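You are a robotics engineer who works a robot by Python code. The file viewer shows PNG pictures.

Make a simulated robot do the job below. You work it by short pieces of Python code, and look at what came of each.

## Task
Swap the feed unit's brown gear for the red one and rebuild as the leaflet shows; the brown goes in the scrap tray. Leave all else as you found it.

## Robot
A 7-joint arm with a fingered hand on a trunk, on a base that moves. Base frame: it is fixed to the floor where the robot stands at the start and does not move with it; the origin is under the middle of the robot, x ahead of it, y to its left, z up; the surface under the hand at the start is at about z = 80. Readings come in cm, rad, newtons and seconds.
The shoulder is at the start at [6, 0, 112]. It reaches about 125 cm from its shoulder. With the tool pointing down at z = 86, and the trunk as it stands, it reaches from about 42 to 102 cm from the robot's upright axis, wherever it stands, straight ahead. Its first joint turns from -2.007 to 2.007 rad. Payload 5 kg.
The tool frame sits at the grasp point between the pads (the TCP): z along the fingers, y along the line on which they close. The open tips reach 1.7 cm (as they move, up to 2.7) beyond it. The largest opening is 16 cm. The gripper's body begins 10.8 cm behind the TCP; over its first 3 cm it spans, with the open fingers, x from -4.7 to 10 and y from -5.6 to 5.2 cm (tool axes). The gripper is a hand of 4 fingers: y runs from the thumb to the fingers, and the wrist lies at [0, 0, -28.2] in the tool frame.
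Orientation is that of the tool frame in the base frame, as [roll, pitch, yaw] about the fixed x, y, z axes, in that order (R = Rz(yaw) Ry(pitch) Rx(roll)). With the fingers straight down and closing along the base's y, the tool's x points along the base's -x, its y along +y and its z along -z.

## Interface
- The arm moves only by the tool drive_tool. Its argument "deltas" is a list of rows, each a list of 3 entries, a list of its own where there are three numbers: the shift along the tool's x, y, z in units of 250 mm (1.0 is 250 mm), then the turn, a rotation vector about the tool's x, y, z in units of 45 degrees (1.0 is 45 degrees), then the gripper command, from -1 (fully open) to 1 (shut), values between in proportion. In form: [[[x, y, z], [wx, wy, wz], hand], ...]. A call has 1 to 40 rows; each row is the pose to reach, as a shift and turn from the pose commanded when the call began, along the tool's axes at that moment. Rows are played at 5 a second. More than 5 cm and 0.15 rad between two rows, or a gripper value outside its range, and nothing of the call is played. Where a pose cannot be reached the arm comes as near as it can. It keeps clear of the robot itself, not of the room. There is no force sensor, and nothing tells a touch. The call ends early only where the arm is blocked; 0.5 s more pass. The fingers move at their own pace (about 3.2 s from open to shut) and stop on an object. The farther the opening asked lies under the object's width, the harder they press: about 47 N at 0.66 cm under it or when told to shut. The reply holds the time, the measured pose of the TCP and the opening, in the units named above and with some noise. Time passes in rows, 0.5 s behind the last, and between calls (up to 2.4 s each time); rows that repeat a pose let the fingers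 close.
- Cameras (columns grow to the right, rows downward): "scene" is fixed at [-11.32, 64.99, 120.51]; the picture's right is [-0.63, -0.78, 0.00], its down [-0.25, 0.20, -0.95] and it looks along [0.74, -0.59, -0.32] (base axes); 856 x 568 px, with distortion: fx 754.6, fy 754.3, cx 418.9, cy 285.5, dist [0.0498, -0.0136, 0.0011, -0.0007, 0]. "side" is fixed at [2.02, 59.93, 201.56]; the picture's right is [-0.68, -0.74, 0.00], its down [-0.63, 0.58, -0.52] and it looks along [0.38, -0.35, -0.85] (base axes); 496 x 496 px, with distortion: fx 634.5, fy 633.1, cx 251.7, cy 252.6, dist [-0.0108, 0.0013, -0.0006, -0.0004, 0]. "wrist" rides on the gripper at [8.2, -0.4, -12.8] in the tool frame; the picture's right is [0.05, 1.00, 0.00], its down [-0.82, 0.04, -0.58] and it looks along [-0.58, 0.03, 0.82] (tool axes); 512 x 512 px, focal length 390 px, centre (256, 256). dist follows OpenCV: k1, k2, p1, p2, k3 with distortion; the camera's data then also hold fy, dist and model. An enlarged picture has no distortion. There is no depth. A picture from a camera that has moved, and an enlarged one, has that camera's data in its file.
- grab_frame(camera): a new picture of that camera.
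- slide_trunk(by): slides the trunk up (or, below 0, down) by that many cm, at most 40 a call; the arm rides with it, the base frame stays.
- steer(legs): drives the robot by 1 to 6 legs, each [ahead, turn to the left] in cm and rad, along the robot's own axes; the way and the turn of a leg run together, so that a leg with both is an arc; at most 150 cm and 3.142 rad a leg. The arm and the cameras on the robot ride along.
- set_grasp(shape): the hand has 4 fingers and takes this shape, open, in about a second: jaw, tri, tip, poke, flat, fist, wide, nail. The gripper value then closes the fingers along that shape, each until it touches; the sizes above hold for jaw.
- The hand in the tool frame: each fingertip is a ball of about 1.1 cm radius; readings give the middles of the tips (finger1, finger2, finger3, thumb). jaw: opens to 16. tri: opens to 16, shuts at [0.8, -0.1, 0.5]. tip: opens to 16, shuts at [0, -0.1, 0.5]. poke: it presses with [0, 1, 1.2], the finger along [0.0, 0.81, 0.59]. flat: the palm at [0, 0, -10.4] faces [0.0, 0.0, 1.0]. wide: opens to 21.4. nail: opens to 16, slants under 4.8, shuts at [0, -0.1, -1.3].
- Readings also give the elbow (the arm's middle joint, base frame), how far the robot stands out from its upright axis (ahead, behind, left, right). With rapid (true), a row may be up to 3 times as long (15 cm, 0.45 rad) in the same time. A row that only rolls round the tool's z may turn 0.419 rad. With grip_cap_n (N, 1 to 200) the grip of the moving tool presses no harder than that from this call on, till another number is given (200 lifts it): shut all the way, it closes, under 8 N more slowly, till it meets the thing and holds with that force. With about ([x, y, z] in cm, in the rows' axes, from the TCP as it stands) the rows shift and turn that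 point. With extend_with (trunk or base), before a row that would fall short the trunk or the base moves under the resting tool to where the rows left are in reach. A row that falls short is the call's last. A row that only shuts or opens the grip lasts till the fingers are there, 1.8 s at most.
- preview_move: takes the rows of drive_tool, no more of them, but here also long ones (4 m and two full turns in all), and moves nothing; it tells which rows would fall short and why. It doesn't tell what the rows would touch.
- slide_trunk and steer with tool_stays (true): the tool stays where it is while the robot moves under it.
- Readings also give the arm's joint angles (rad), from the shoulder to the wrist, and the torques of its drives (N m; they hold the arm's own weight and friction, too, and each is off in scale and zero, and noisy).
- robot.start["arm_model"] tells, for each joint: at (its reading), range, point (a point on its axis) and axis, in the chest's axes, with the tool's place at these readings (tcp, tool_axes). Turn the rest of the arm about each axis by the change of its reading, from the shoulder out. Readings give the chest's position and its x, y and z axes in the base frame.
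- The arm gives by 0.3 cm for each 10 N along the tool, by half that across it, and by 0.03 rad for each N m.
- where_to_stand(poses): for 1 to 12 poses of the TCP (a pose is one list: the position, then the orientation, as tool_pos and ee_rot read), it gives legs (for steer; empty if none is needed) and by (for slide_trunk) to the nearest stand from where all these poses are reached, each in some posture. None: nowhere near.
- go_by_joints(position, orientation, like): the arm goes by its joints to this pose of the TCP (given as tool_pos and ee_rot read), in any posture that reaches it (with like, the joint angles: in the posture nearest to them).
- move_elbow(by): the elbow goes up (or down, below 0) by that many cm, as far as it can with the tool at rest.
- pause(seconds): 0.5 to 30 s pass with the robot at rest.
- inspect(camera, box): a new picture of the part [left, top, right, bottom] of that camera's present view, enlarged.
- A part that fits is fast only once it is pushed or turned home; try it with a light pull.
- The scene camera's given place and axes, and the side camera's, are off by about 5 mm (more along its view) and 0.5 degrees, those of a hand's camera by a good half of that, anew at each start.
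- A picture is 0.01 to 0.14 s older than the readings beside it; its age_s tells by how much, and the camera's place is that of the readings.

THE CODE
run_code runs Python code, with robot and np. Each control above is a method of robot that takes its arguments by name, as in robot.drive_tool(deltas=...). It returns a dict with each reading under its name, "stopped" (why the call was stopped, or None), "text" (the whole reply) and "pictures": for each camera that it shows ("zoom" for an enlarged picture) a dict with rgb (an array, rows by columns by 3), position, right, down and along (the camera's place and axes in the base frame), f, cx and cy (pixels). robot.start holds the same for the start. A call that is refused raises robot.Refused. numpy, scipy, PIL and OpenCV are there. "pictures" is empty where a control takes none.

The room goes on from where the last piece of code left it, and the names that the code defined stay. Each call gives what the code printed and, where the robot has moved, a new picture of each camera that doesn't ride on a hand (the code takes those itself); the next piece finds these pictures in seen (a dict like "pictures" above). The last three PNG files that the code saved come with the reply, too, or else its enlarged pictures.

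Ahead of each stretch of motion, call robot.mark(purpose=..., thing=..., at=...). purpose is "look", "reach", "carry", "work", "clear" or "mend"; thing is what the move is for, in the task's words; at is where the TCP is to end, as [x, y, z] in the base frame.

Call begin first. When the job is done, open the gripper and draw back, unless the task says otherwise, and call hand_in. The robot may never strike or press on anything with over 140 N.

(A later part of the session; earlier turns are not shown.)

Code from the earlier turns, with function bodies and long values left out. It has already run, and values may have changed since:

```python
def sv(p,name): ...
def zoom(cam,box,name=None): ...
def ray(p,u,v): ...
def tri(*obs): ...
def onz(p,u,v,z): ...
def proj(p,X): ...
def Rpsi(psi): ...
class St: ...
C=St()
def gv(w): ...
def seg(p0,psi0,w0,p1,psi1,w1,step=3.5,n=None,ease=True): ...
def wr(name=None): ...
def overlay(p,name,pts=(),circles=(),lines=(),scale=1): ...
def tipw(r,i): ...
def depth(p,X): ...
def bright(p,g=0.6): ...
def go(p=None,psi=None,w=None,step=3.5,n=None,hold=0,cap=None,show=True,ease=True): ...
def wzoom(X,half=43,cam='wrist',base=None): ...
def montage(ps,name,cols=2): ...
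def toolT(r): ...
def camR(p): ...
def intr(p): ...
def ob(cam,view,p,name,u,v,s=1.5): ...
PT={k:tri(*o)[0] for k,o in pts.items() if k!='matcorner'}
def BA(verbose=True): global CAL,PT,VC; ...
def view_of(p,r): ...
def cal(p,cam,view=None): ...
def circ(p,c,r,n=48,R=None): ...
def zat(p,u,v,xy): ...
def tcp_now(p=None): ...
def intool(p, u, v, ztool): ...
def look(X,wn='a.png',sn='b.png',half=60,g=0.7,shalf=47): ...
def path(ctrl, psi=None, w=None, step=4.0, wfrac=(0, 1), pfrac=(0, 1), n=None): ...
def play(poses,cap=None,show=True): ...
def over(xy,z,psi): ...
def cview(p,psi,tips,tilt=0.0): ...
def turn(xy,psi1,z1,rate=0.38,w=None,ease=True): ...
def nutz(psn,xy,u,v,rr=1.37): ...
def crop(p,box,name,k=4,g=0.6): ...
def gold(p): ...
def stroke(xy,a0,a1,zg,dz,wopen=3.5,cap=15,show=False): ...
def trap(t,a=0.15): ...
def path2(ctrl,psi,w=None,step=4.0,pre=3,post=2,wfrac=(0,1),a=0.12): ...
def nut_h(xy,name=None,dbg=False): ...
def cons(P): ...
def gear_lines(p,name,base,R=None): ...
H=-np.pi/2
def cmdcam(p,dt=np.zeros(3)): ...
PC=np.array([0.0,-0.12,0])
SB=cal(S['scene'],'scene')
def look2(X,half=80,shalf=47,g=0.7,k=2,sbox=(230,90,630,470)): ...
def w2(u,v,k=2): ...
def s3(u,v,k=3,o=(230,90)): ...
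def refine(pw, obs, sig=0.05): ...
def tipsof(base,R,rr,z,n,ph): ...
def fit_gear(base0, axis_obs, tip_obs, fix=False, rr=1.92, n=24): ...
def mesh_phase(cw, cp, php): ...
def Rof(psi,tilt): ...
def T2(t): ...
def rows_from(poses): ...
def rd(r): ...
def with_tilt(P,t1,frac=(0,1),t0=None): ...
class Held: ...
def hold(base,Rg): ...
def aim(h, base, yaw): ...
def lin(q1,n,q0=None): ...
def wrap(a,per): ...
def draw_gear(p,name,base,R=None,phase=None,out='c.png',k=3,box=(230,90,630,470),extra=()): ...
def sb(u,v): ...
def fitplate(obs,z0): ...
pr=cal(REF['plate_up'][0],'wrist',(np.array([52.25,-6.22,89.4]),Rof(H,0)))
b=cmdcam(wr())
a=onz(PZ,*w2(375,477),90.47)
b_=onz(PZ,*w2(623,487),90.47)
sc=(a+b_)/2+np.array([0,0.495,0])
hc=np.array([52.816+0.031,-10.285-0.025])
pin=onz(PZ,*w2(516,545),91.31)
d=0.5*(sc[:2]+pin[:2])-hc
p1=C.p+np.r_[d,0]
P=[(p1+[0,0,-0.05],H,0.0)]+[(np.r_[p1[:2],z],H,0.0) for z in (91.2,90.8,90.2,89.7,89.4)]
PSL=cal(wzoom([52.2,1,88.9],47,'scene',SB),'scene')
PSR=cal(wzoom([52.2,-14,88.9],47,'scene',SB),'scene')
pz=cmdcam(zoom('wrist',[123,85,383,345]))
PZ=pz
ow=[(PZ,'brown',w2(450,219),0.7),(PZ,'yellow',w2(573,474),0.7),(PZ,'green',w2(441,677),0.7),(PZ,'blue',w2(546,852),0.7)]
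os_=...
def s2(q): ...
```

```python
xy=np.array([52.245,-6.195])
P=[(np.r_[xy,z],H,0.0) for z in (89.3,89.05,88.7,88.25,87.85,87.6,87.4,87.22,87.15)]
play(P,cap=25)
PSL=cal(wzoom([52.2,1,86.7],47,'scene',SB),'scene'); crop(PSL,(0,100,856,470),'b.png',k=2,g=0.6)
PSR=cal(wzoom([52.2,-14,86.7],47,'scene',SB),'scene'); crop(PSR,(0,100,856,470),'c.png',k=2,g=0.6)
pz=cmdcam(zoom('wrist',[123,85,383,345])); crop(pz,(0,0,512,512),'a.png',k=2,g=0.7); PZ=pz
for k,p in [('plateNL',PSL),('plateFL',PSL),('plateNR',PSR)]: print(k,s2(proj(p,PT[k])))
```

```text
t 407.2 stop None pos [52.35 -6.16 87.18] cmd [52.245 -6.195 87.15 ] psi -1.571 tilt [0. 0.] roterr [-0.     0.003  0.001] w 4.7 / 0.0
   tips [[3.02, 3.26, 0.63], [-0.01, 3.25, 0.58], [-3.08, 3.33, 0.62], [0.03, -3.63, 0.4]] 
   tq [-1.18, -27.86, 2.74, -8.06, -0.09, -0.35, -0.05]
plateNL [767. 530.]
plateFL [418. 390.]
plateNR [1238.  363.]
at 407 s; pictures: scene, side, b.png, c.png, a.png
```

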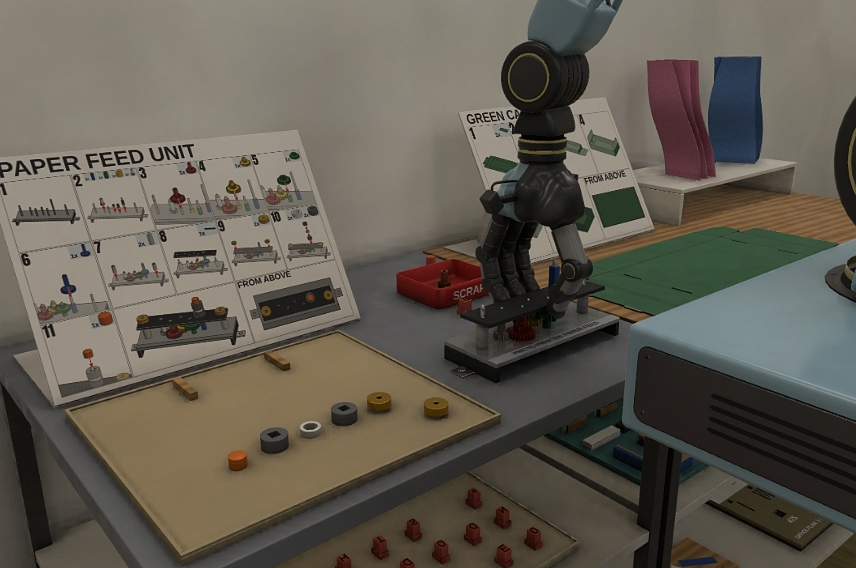

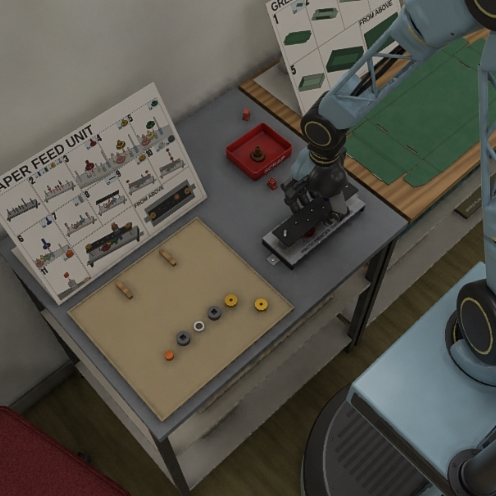

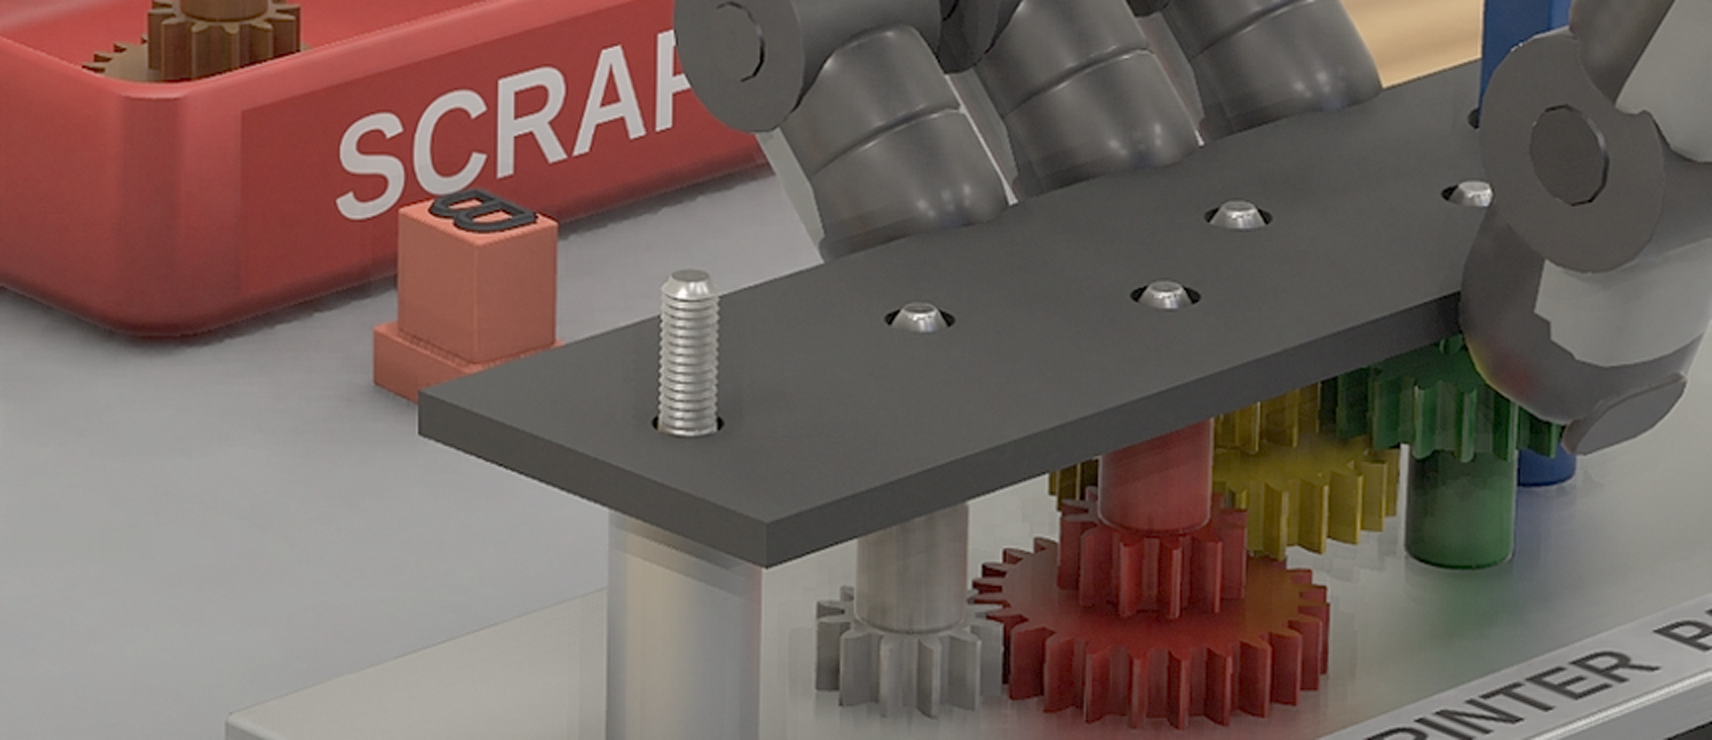

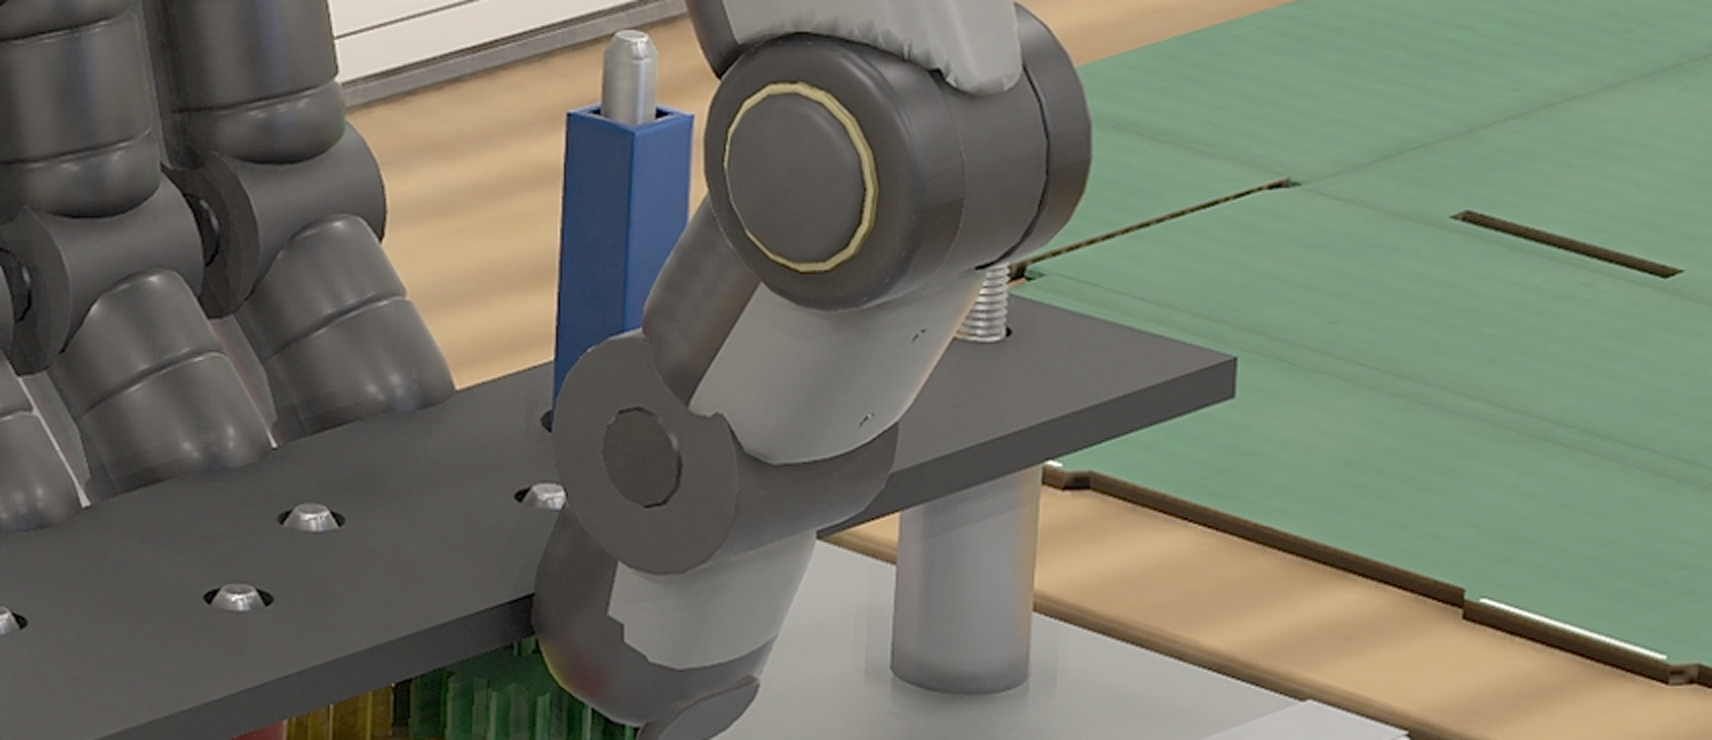

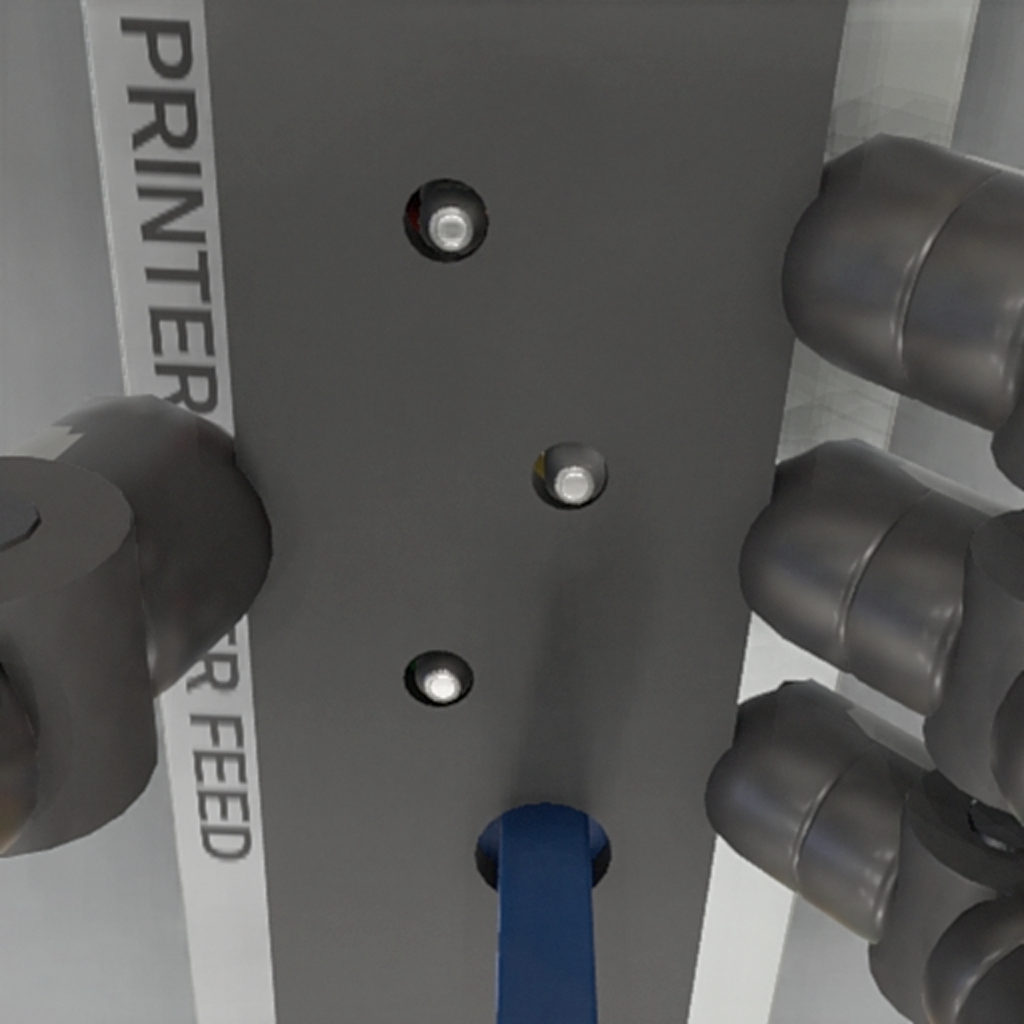

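```python
robot.mark(purpose='clear',thing='top plate',at=[52.0,-3.5,95])
p0=C.p.copy()
P=[(p0,H,6.4)]+path([[52.245,-6.195,91.5],[51.5,-3,95.2]],H,12.0,step=3.0,wfrac=(0.1,1))
P=[P[0]]+[(q[0],q[1],6.4+(12-6.4)*(i+1)/(len(P)-1)) for i,q in enumerate(P[1:])]
play(P,cap=25)
PSL=cal(wzoom([52.2,1,86.7],47,'scene',SB),'scene'); crop(PSL,(0,100,856,470),'b.png',k=2,g=0.6)
PSR=cal(wzoom([52.2,-14,86.7],47,'scene',SB),'scene'); crop(PSR,(0,100,856,470),'c.png',k=2,g=0.6)
PN=cal(wzoom([47.6,19,81.8],47,'scene',SB),'scene'); crop(PN,(0,100,856,470),'a.png',k=2,g=0.6)
for k,p in [('plateNL',PSL),('plateFL',PSL),('plateNR',PSR),('plateFR',PSR)]: print(k,s2(proj(p,PT[k])))
print(list(C.log[0][3].keys()))
for i,l in enumerate(C.log):
    d=l[3]
    tp=[v for k,v in d.items() if 'tip' in k.lower()]
    print(i,round(d.get('time',d.get('t',0)),1),np.round(l[0],2),round(np.degrees(l[1])),round(l[2],1),np.round(l[4],3) if len(l)>4 else '',np.round(list(tp[0].values())[0] if isinstance(tp[0],dict) else tp[0][0],1) if tp else '')
```

```text
t 409.9 stop None pos [51.47 -2.92 95.36] cmd [51.5 -3.  95.2] psi -1.571 tilt [0. 0.] roterr [-0.003  0.002  0.002] w 9.87 / 12.0
   tips [[2.99, 6.23, 0.72], [-0.03, 6.21, 0.67], [-2.99, 6.15, 0.67], [0.01, -6.36, 0.41]] 
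   tq [-1.34, -22.15, 2.03, -9.89, -0.07, -0.23, 0.06]
plateNL [767. 530.]
plateFL [418. 390.]
plateNR [1238.  363.]
plateFR [882. 256.]
['stopped', 'text', 'time_s', 'tool_pos', 'ee_rot', 'grip_width', 'shape', 'fingertips', 'joint angles', 'joint torques', 'elbow', "joints allow a turn about the tool's z of", 'trunk travel left (down, up)', 'robot x, y, heading', 'stands out', 'chest position', 'chest axes']
0 0 [ 53.  -10.2 100. ] -90 4.0  [ 3.  12.2 -1.4]
1 0 [ 52.95 -10.1   94.  ] -90 3.2  [ 3.  12.2 -1.3]
2 0 [ 52.89 -10.31  90.3 ] -90 3.2  [ 3.  12.5 -1.5]
3 0 [ 52.89 -10.31  90.3 ] -90 0  [ 3.  10.3  0. ]
4 0 [ 52.89 -10.31  92.5 ] -90 0.0  [3.1 9.8 0.4]
5 0 [50.5 38.5 83. ] -90 0.0  [3.1 9.8 0.4]
6 0 [50.5 38.5 82.6] -90 0.0  [3.  9.5 0.4]
7 0 [50.5 38.5 82.1] -90 0.6  [3.  9.5 0.4]
8 0 [50.5 38.5 81.7] -90 0.6  [3.  9.6 0.4]
9 0 [49.3 38.5 81.5] -90 0.6  [3.  9.9 0.3]
10 0 [49.6  38.5  80.88] -90 0.6 0.13 [3.  9.5 0.4]
11 0 [49.6  38.5  80.88] -90 2.3 0.13 [2.9 9.7 0.4]
12 0 [49.6 38.5 84. ] -90 3.0 0.0 [ 3.  12.5 -1.5]
13 0 [ 52.9  -10.31  88.92] -90 4.0 0.0 [ 3.  12.5 -1.5]
14 0 [ 52.86 -10.31  88.92] -90 0 0.0 [ 3.  10.9 -0.3]
15 0 [ 52.86 -10.31  92.3 ] -90 0.0 0.0 [2.9 9.4 0.5]
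16 0 [50.5  34.   80.95] -90 0.0 0.13 [3.  9.4 0.4]
17 0 [50.5  34.   80.95] -90 3.4 0.13 [ 3.  12.2 -1.3]
18 0 [ 52.86 -10.31  88.08] -90 3.4 0.0 [ 2.9 12.5 -1.4]
19 0 [ 52.82 -10.4   88.25] -90 0.0 0.0 [ 3.  11.  -0.4]
20 0 [ 52.82 -10.4   92.3 ] -90 0.0 0.0 [3.1 9.5 0.4]
21 0 [50.5 29.7 81. ] -90 0.0 0.125 [3.1 9.5 0.4]
22 0 [50.5 29.7 81. ] -90 2.8 0.125 [ 3.1 12.1 -1.1]
23 0 [ 52.82 -10.38  86.85] -90 3.8 0.0 [ 3.  12.3 -1.3]
24 0 [ 52.82 -10.38  86.85] -90 0.0 0.0 [ 3.  12.  -1.1]
25 0 [ 52.82 -10.38  92.3 ] -90 0.0 0.0 [ 3.  10.   0.3]
26 0 [50.5  25.4  81.03] -90 0.0 0.125 [ 3.  10.   0.3]
27 0 [50.5  25.4  81.03] -90 3.4 0.125 [ 3.  10.   0.3]
28 0 [52.16  3.38 89.2 ] -135 3.9 0.0 [ 3.1 12.5 -1.5]
29 0 [52.16  3.45 86.88] -135 3.9 0.0 [ 3.1 12.5 -1.5]
30 0 [52.16  3.45 86.88] -135 0.0 0.0 [ 3.  11.5 -0.6]
31 0 [52.19  3.57 86.93] -45 0.0 0.0 [3.1 9.4 0.5]
32 0 [52.04  3.54 87.  ] 93 0.0 0.0 [3.1 9.4 0.5]
33 0 [52.05  3.48 87.03] 133 0.0 0.0 [ 3.  10.6  0. ]
34 0 [52.05  3.48 87.12] 133 0.0 0.0 [3.1 9.4 0.4]
35 0 [52.05  3.48 87.19] 133 0.0 0.0 [3.1 9.4 0.5]
36 0 [52.05  3.48 87.26] 133 0.0 0.0 [3.  9.5 0.5]
37 0 [52.05  3.48 87.32] 133 0.0 0.0 [3.  9.5 0.3]
38 0 [52.05  3.48 87.62] 133 0.0 0.0 [2.9 9.6 0.4]
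39 0 [52.05  3.48 87.  ] 133 3.4 0.0 [ 3.  12.4 -1.3]
40 0 [52.12  3.46 86.92] 133 0.0 0.0 [ 3.  12.1 -1.2]
41 0 [52.12  3.46 87.52] 133 0.0 0.0 [3.  9.7 0.4]
42 0 [45.   17.   80.78] 90 0.0 0.0 [3.  9.3 0.6]
43 0 [45.   17.   80.78] 90 3.4 0.0 [ 3.  12.4 -1.4]
44 0 [ 52.23 -16.04  89.3 ] -155 3.7 0.0 [ 3.  12.3 -1.3]
45 0 [ 52.23 -16.04  86.9 ] -155 3.7 0.0 [ 3.  12.3 -1.3]
46 0 [ 52.23 -16.04  86.9 ] -155 0.0 0.0 [ 3.  11.3 -0.5]
47 0 [ 52.28 -15.92  86.93] -47 0.0 0.0 [3.  9.5 0.4]
48 0 [ 52.28 -15.92  86.91] -47 0.0 0.0 [3.  9.4 0.4]
49 0 [ 52.28 -15.92  86.91] -47 0.0 0.0 [3.  9.4 0.6]
50 0 [ 52.28 -15.92  86.91] -47 0.0 0.0 [3.  9.5 0.5]
51 0 [ 52.28 -15.92  86.91] -47 0.0 0.0 [3.  9.5 0.5]
52 0 [ 52.28 -15.92  86.91] -47 0.0 0.0 [3.  9.9 0.3]
53 0 [ 52.28 -15.92  86.91] -47 0.0 0.0 [3.  9.6 0.4]
54 0 [ 52.28 -15.92  86.91] -47 0.0 0.0 [3.  9.6 0.4]
55 0 [ 52.28 -15.92  86.91] -47 0.0 0.0 [ 3.  10.   0.4]
56 0 [ 52.28 -15.92  86.91] -47 0.0 0.0 [3.  9.9 0.3]
57 0 [ 52.28 -15.92  86.95] -47 0.0 0.0 [ 3.  10.   0.3]
58 0 [ 52.28 -15.92  86.95] -47 0.0 0.0 [3.  9.5 0.4]
59 0 [ 52.28 -15.92  86.95] -47 0.0 0.0 [ 3.  10.3  0.1]
60 0 [ 52.28 -15.92  86.98] -47 0.0 0.0 [3.  9.5 0.4]
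61 0 [ 52.28 -15.92  87.28] -47 0.0 0.0 [3.  9.5 0.4]
62 0 [ 52.28 -15.92  87.1 ] -47 0.0 0.0 [3.1 9.4 0.5]
63 0 [ 52.3 -15.9  88.8] -47 0.0 0.0 [3.1 9.4 0.5]
64 0 [50.5  21.1  80.97] -90 0.0 0.125 [3.  9.5 0.4]
65 0 [50.5  21.1  80.97] -90 3.3 0.125 [ 3.  12.2 -1.2]
66 0 [51. 14. 91.] -90 3.3 0.0 [ 3.  12.5 -1.5]
67 0 [52.27 -6.22 90.  ] -90 7.0 0.0 [3.  4.4 0.7]
68 0 [52.25 -6.22 87.2 ] -90 6.2 0.0 [3.  4.2 0.7]
69 0 [52.25 -6.22 87.2 ] -90 0.0 0.0 [3.  3.3 0.6]
70 0 [52.25 -6.22 89.4 ] -90 0.0 0.0 [3.  3.3 0.6]
71 0 [66.5  30.05 82.72] -90 0.0 0.0 [3.  3.3 0.6]
72 0 [66.5  30.05 82.72] -90 6.0 0.0 [3.  4.1 0.6]
73 0 [62. 24. 91.] -90 6.0 0.0 [3.  4.1 0.6]
74 0 [ 52.89 -10.33  87.  ] -90 2.4 0.0 [ 3.  11.8 -0.9]
75 0 [ 52.82 -10.33  87.  ] -90 0.0 0.0 [ 3.  11.1 -0.4]
76 0 [ 52.82 -10.33  93.7 ] -90 0.0 0.0 [3.  9.4 0.4]
77 0 [44.5  36.   82.47] -90 0.0 0.0 [3.  9.4 0.4]
78 0 [44.5  36.   82.47] -90 2.4 0.0 [ 3.  12.4 -1.4]
79 0 [51.7  -7.87 87.3 ] -90 3.2 0.0 [ 3.  12.6 -1.4]
80 0 [51.7  -7.87 85.28] -90 0.0 0.0 [ 3.  12.1 -1.2]
81 0 [51.7  -7.87 88.48] -90 0.0 0.0 [ 3.  12.5 -1.4]
82 0 [51.7  -7.87 90.3 ] -90 2.0 0.0 [ 3.  12.5 -1.5]
83 0 [51.7  -7.87 88.6 ] -90 3.0 0.0 [ 3.  12.3 -1.3]
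84 0 [51.7  -7.8  86.82] -90 0.0 0.0 [ 3.  11.3 -0.4]
85 0 [51.7  -7.8  87.72] -90 0.0 0.0 [3.  9.4 0.5]
86 0 [51.7  -7.8  87.72] -90 4.8 0.0 [ 3.  12.2 -1.3]
87 0 [51.7  -7.83 85.25] -102 4.8 0.0 [ 3.  12.6 -1.5]
88 0 [51.66 -7.79 85.25] -102 0.0 0.0 [ 3.  11.2 -0.6]
89 0 [51.66 -7.79 86.25] -102 0.0 0.0 [3.1 9.7 0.4]
90 0 [51.66 -7.79 88.45] -102 0.0 0.0 [3.  9.4 0.5]
91 0 [50.4  25.61 83.6 ] -90 0.0 0.0 [3.  9.4 0.5]
92 0 [50.4  25.61 82.93] -90 0.0 0.0 [3.  9.4 0.5]
93 0 [50.4  25.61 82.93] -90 4.7 0.0 [ 3.  12.2 -1.4]
94 0 [52.87 -5.35 84.47] -90 4.7 0.0 [ 3.1 12.6 -1.5]
95 0 [52.87 -5.35 84.47] -90 0.0 0.0 [ 3.1 12.6 -1.5]
96 0 [52.87 -5.35 88.57] -90 0.0 0.0 [3.  9.6 0.4]
97 0 [50.26 34.18 83.23] -65 0.0 0.0 [3.  9.6 0.5]
98 0 [50.26 34.18 83.23] -65 4.6 0.0 [ 3.  12.2 -1.2]
99 0 [51.69 -2.92 86.  ] -90 2.3 0.0 [ 3.  12.5 -1.5]
100 0 [51.66 -2.92 86.  ] -90 0.0 0.0 [ 2.9 11.2 -0.5]
101 0 [51.66 -2.92 91.  ] -90 0.0 0.0 [ 3.  10.4  0.2]
102 0 [ 76.   -10.5   84.25] -90 0.0 0.0 [ 3.  10.7 -0. ]
103 0 [ 76.   -10.5   84.25] -90 2.3 0.0 [ 3.  12.3 -1.3]
104 0 [43.88 44.06 86.6 ] -90 2.3 0.0 [ 3.  12.5 -1.6]
105 0 [43.91 43.93 84.2 ] -90 2.3 0.0 [ 3.  12.5 -1.6]
106 0 [43.91 43.93 84.2 ] -90 0.0 0.0 [ 2.9 11.2 -0.5]
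107 0 [51.57 -2.92 90.85] -90 0.0 0.0 [3.  9.4 0.4]
108 0 [51.51 -2.92 89.61] -90 0.0 [0.053 0.001] [3.  9.4 0.4]
109 0 [51.51 -2.92 85.83] -90 0.0 [0.053 0.001] [3.  9.4 0.4]
110 0 [51.51 -2.92 85.83] -90 2.2 [0.053 0.001] [ 3.  12.5 -1.5]
111 0 [50.35 34.09 83.13] -65 4.7 [0. 0.] [ 3.  12.1 -1.1]
112 0 [50.34 34.13 83.13] -69 0.0 [0. 0.] [ 3.  11.3 -0.5]
113 0 [52.81 -5.38 88.35] -95 0.0 [0. 0.] [ 3.  10.   0.3]
114 0 [52.79 -5.34 84.5 ] -95 0.0 [0.025 0.007] [ 3.  10.   0.3]
115 0 [52.79 -5.34 84.5 ] -95 4.6 [0.025 0.007] [ 3.  12.3 -1.3]
116 0 [50.47 25.63 83.1 ] -90 4.7 [0. 0.] [ 3.  12.5 -1.6]
117 0 [50.47 25.58 83.1 ] -90 0.0 [0. 0.] [ 3.  11.1 -0.4]
118 0 [51.58 -7.83 88.3 ] -100 0.0 [0. 0.] [3.  9.7 0.4]
119 0 [51.5  -7.8  85.21] -100 0.0 [0.035 0.007] [3.  9.7 0.4]
120 0 [51.5  -7.8  85.21] -100 4.6 [0.035 0.007] [ 3.  12.2 -1.2]
121 0 [44.33 36.07 84.1 ] -88 2.3 [0. 0.] [ 3.  12.5 -1.5]
122 0 [44.33 36.07 84.1 ] -88 0.0 [0. 0.] [ 3.  11.4 -0.6]
123 0 [ 52.82 -10.29  95.25] -88 0.0 [0. 0.] [3.  9.6 0.5]
124 0 [ 52.78 -10.25  89.66] -90 0.0 [0.05  0.013] [3.  9.6 0.5]
125 0 [ 52.78 -10.25  88.55] -90 0.0 [0.05  0.013] [3.  9.6 0.5]
126 0 [ 52.78 -10.25  95.6 ] -90 6.0 [0. 0.] [ 3.  12.5 -1.6]
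127 0 [66.55 30.07 82.72] -90 6.0 [0. 0.] [3.  4.  0.6]
128 0 [66.55 30.07 82.72] -90 0.0 [0. 0.] [3.  3.4 0.5]
129 0 [52.25 -6.22 92.8 ] -90 0.0 [0. 0.] [3.  3.3 0.6]
130 0 [52.26 -6.24 91.48] -90 0.0 [0. 0.] [3.  3.3 0.6]
131 0 [52.23 -6.13 89.4 ] -90 0.0 [0. 0.] [3.  3.3 0.6]
132 0 [52.24 -6.2  87.15] -90 0.0 [0. 0.] [3.  3.3 0.6]
133 0 [51.5 -3.  95.2] -90 12.0 [0. 0.] [3.  6.2 0.7]
at 410 s; pictures: scene, side, b.png, c.png, a.png
```

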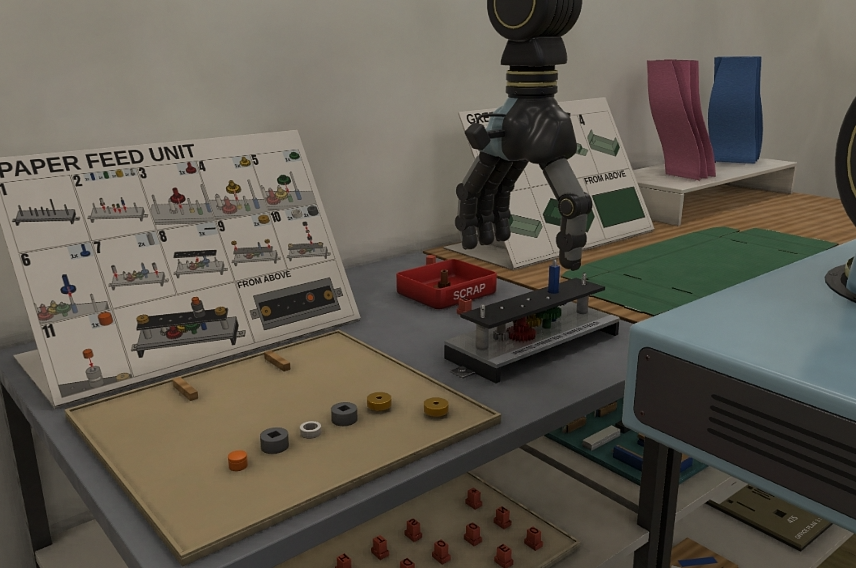

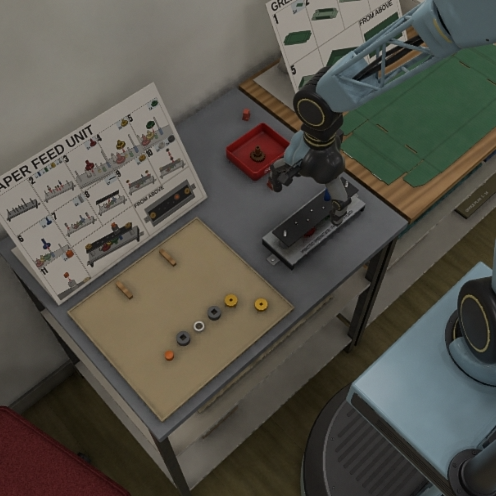

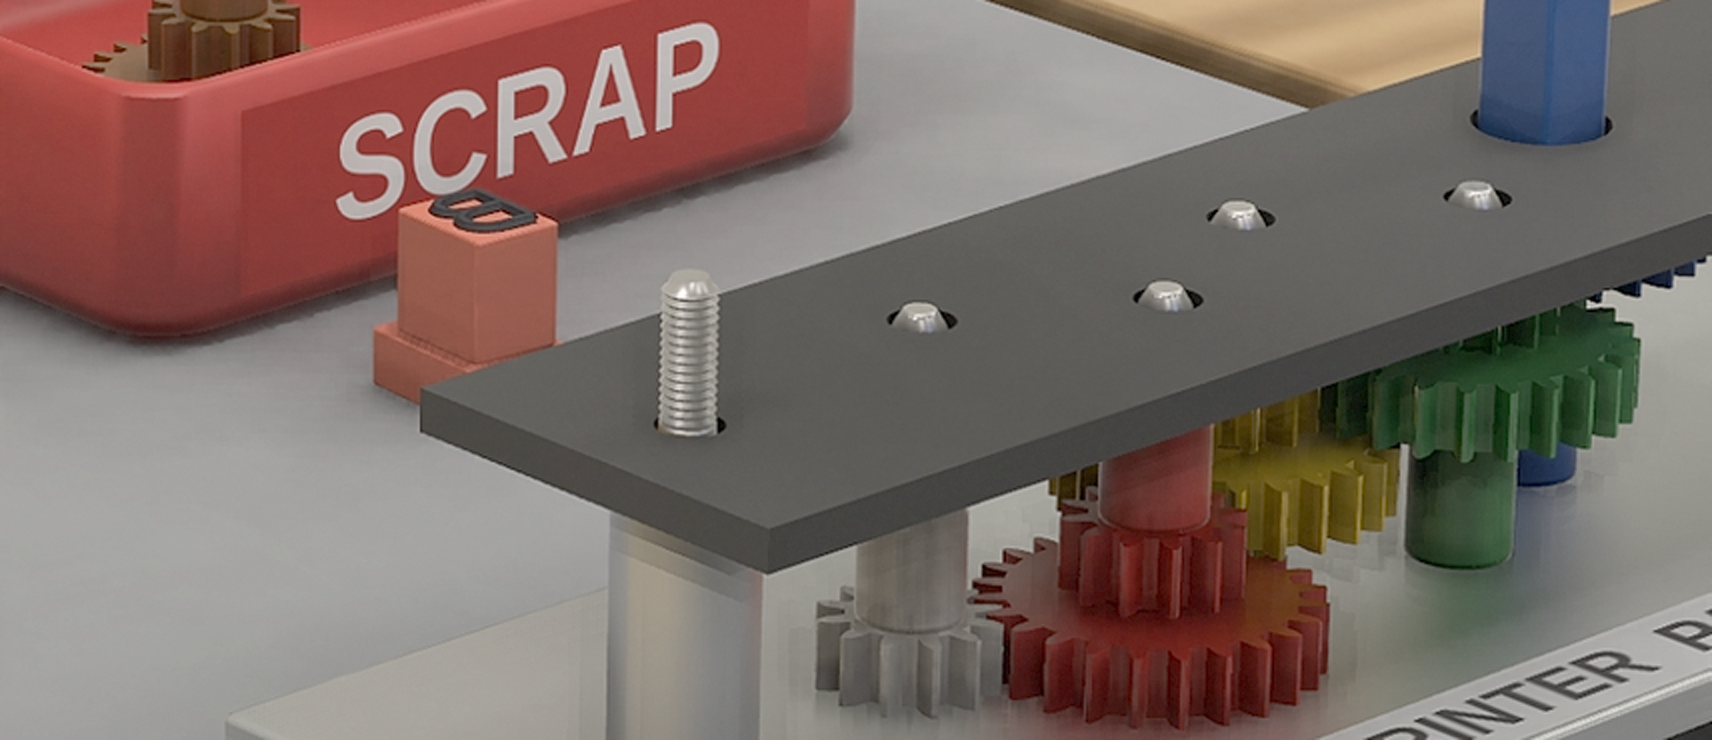

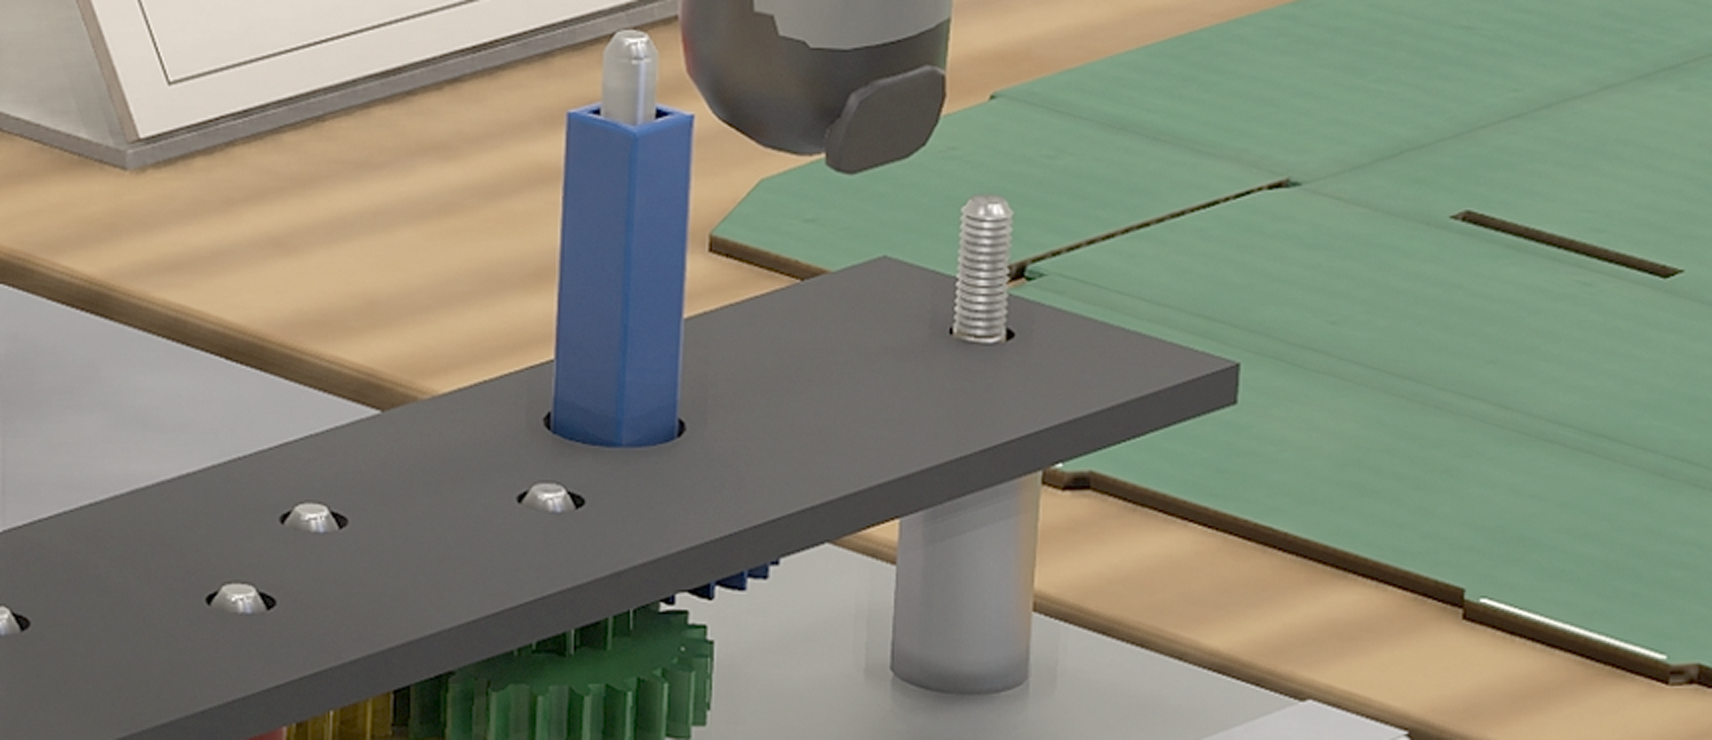

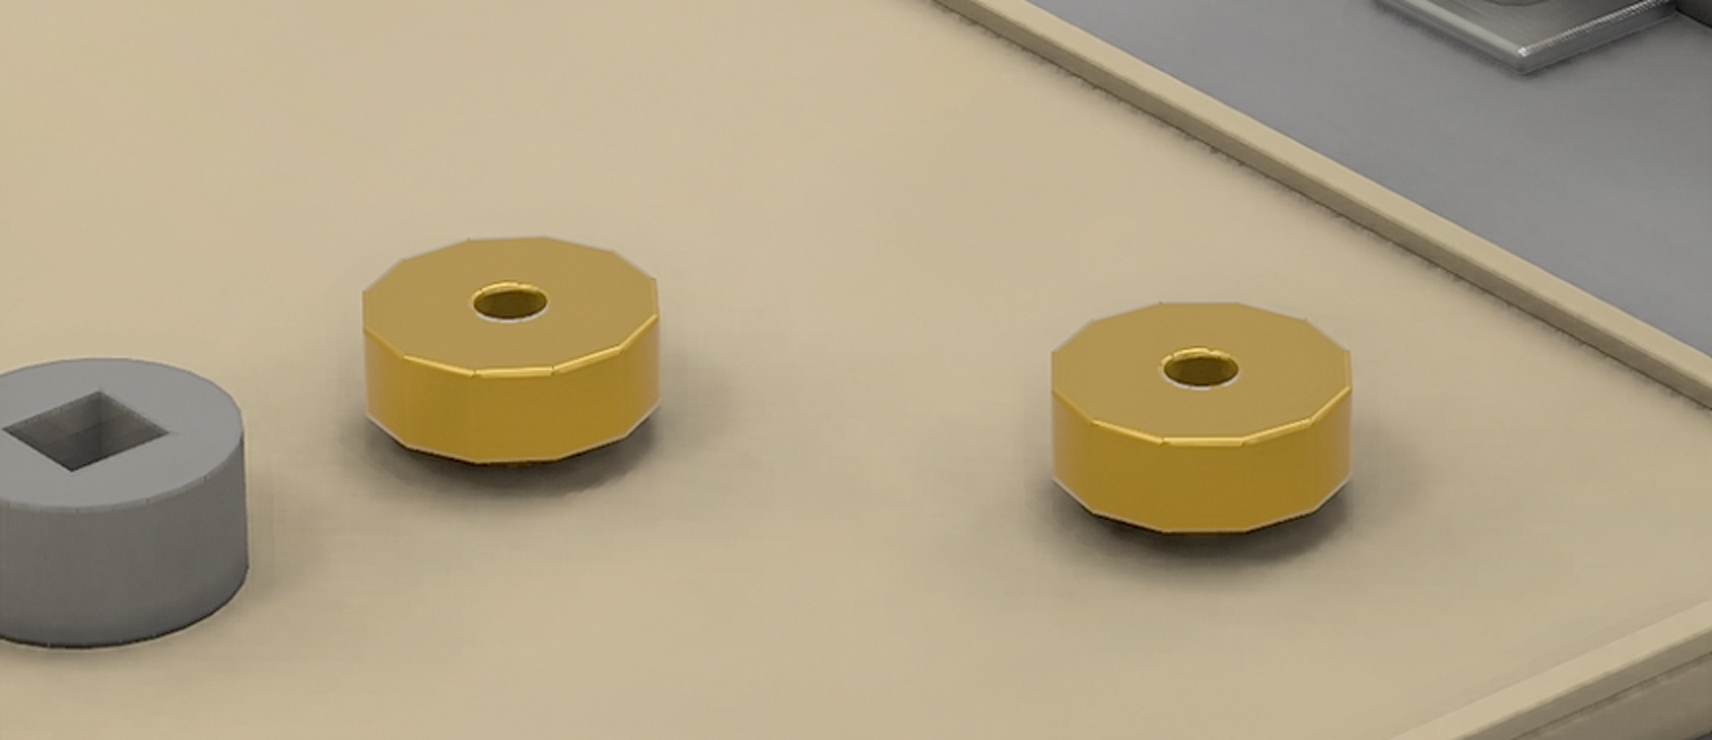

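```python
PC[:]=[0.02,-0.08,0]
mL=onz(PN,*sb(1201,368),82.10); mR=onz(PN,*sb(510,302),82.13); print(mL,mR)
gp=over(mL[:2],80.82,-H)
robot.mark(purpose='reach',thing='left nut',at=gp.tolist())
r=robot.set_grasp(shape='nail'); C.w=16.0
P=path2([[49,8,95.5],[gp[0],gp[1],91],gp+[0,0,2.2]],-H,3.8,step=4.0,pre=0,post=2,wfrac=(0,0.6))
P+=[(gp+[0,0,dz],-H,3.8) for dz in (1.6,0.8,0.25,0.0)]
P=[(q[0],q[1],q[2]) for q in P]
# no dwell at the via point: blend the last rows into one descent
n=len(P); zs=np.array([q[0][2] for q in P]); k=9; t=np.arange(1,k+1)/k; z0=zs[n-k-1]
zs[n-k:]=gp[2]+(z0-gp[2])*(1-t)**1.6
P=[(np.r_[q[0][:2],z],q[1],q[2]) for q,z in zip(P,zs)]
for q in P: print(np.round(q[0],2),round(np.degrees(q[1])),round(q[2],1))
```

```text
[45.197 17.034 82.1  ] [50.189 21.09  82.13 ]
[51.47 -2.89 95.2 ] -89 15.2
[51.4  -2.56 95.21] -85 14.5
[51.28 -2.03 95.23] -78 13.7
[51.12 -1.33 95.25] -70 13.0
[50.92 -0.46 95.27] -61 12.2
[50.69  0.55 95.3 ] -53 11.5
[50.43  1.7  95.32] -45 10.7
[50.13  2.95 95.32] -37 10.0
[49.8   4.29 95.3 ] -29 9.2
[49.43  5.7  95.2 ] -20 8.5
[49.01  7.16 95.01] -12 7.7
[48.55  8.62 94.7 ] -4 7.0
[48.04 10.07 94.27] 4 6.2
[47.49 11.48 93.73] 12 5.5
[46.93 12.83 93.1 ] 20 4.7
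[46.39 14.09 92.33] 29 4.0
[45.91 15.2  91.41] 37 3.8
[45.53 16.09 90.32] 45 3.8
[45.29 16.65 89.08] 53 3.8
[45.17 16.92 87.83] 61 3.8
[45.13 17.02 86.66] 70 3.8
[45.12 17.05 85.62] 78 3.8
[45.12 17.05 84.8 ] 85 3.8
[45.12 17.05 84.03] 89 3.8
[45.12 17.05 83.33] 90 3.8
[45.12 17.05 82.7 ] 90 3.8
[45.12 17.05 82.13] 90 3.8
[45.12 17.05 81.65] 90 3.8
[45.12 17.05 81.25] 90 3.8
[45.12 17.05 80.96] 90 3.8
[45.12 17.05 80.82] 90 3.8
at 411 s; pictures: scene, side
```

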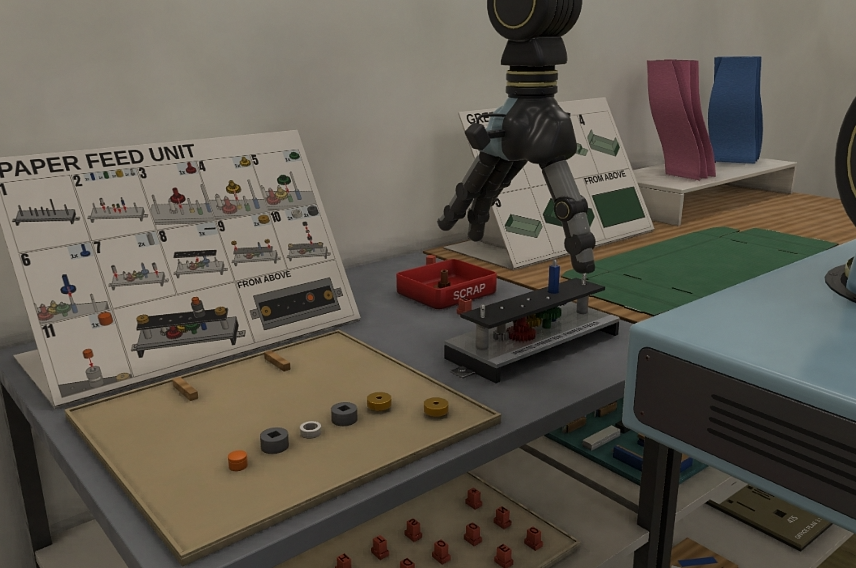

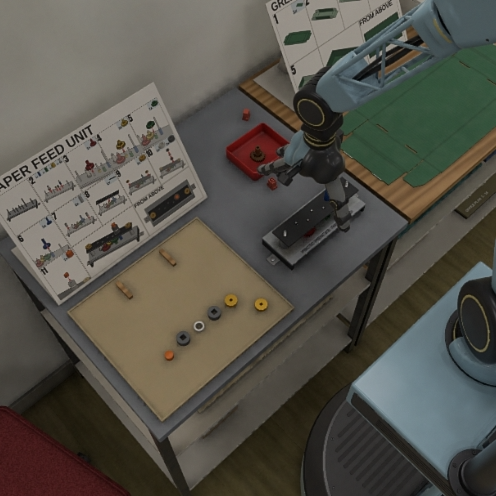

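```python
play(P,cap=10)
pw,psn=look2([*mL[:2],81.7],half=70)
print(intool(pw,*proj(pw,mL),-1.28))
```

```text
t 417.7 stop None pos [45.24 17.11 80.75] cmd [45.117 17.054 80.82 ] psi 1.571 tilt [0. 0.] roterr [-0.003  0.001 -0.001] w 3.83 / 3.8
   tips [[2.98, 12.51, -1.54], [-0.1, 2.97, -1.1], [-3.0, 12.37, -1.49], [-0.06, -3.05, -1.47]] 
   tq [-1.87, -28.61, 7.98, -3.5, -0.07, -0.3, 0.04]
[ 0.02 -0.08 -1.28]
at 418 s; pictures: scene, side, a.png, b.png
```

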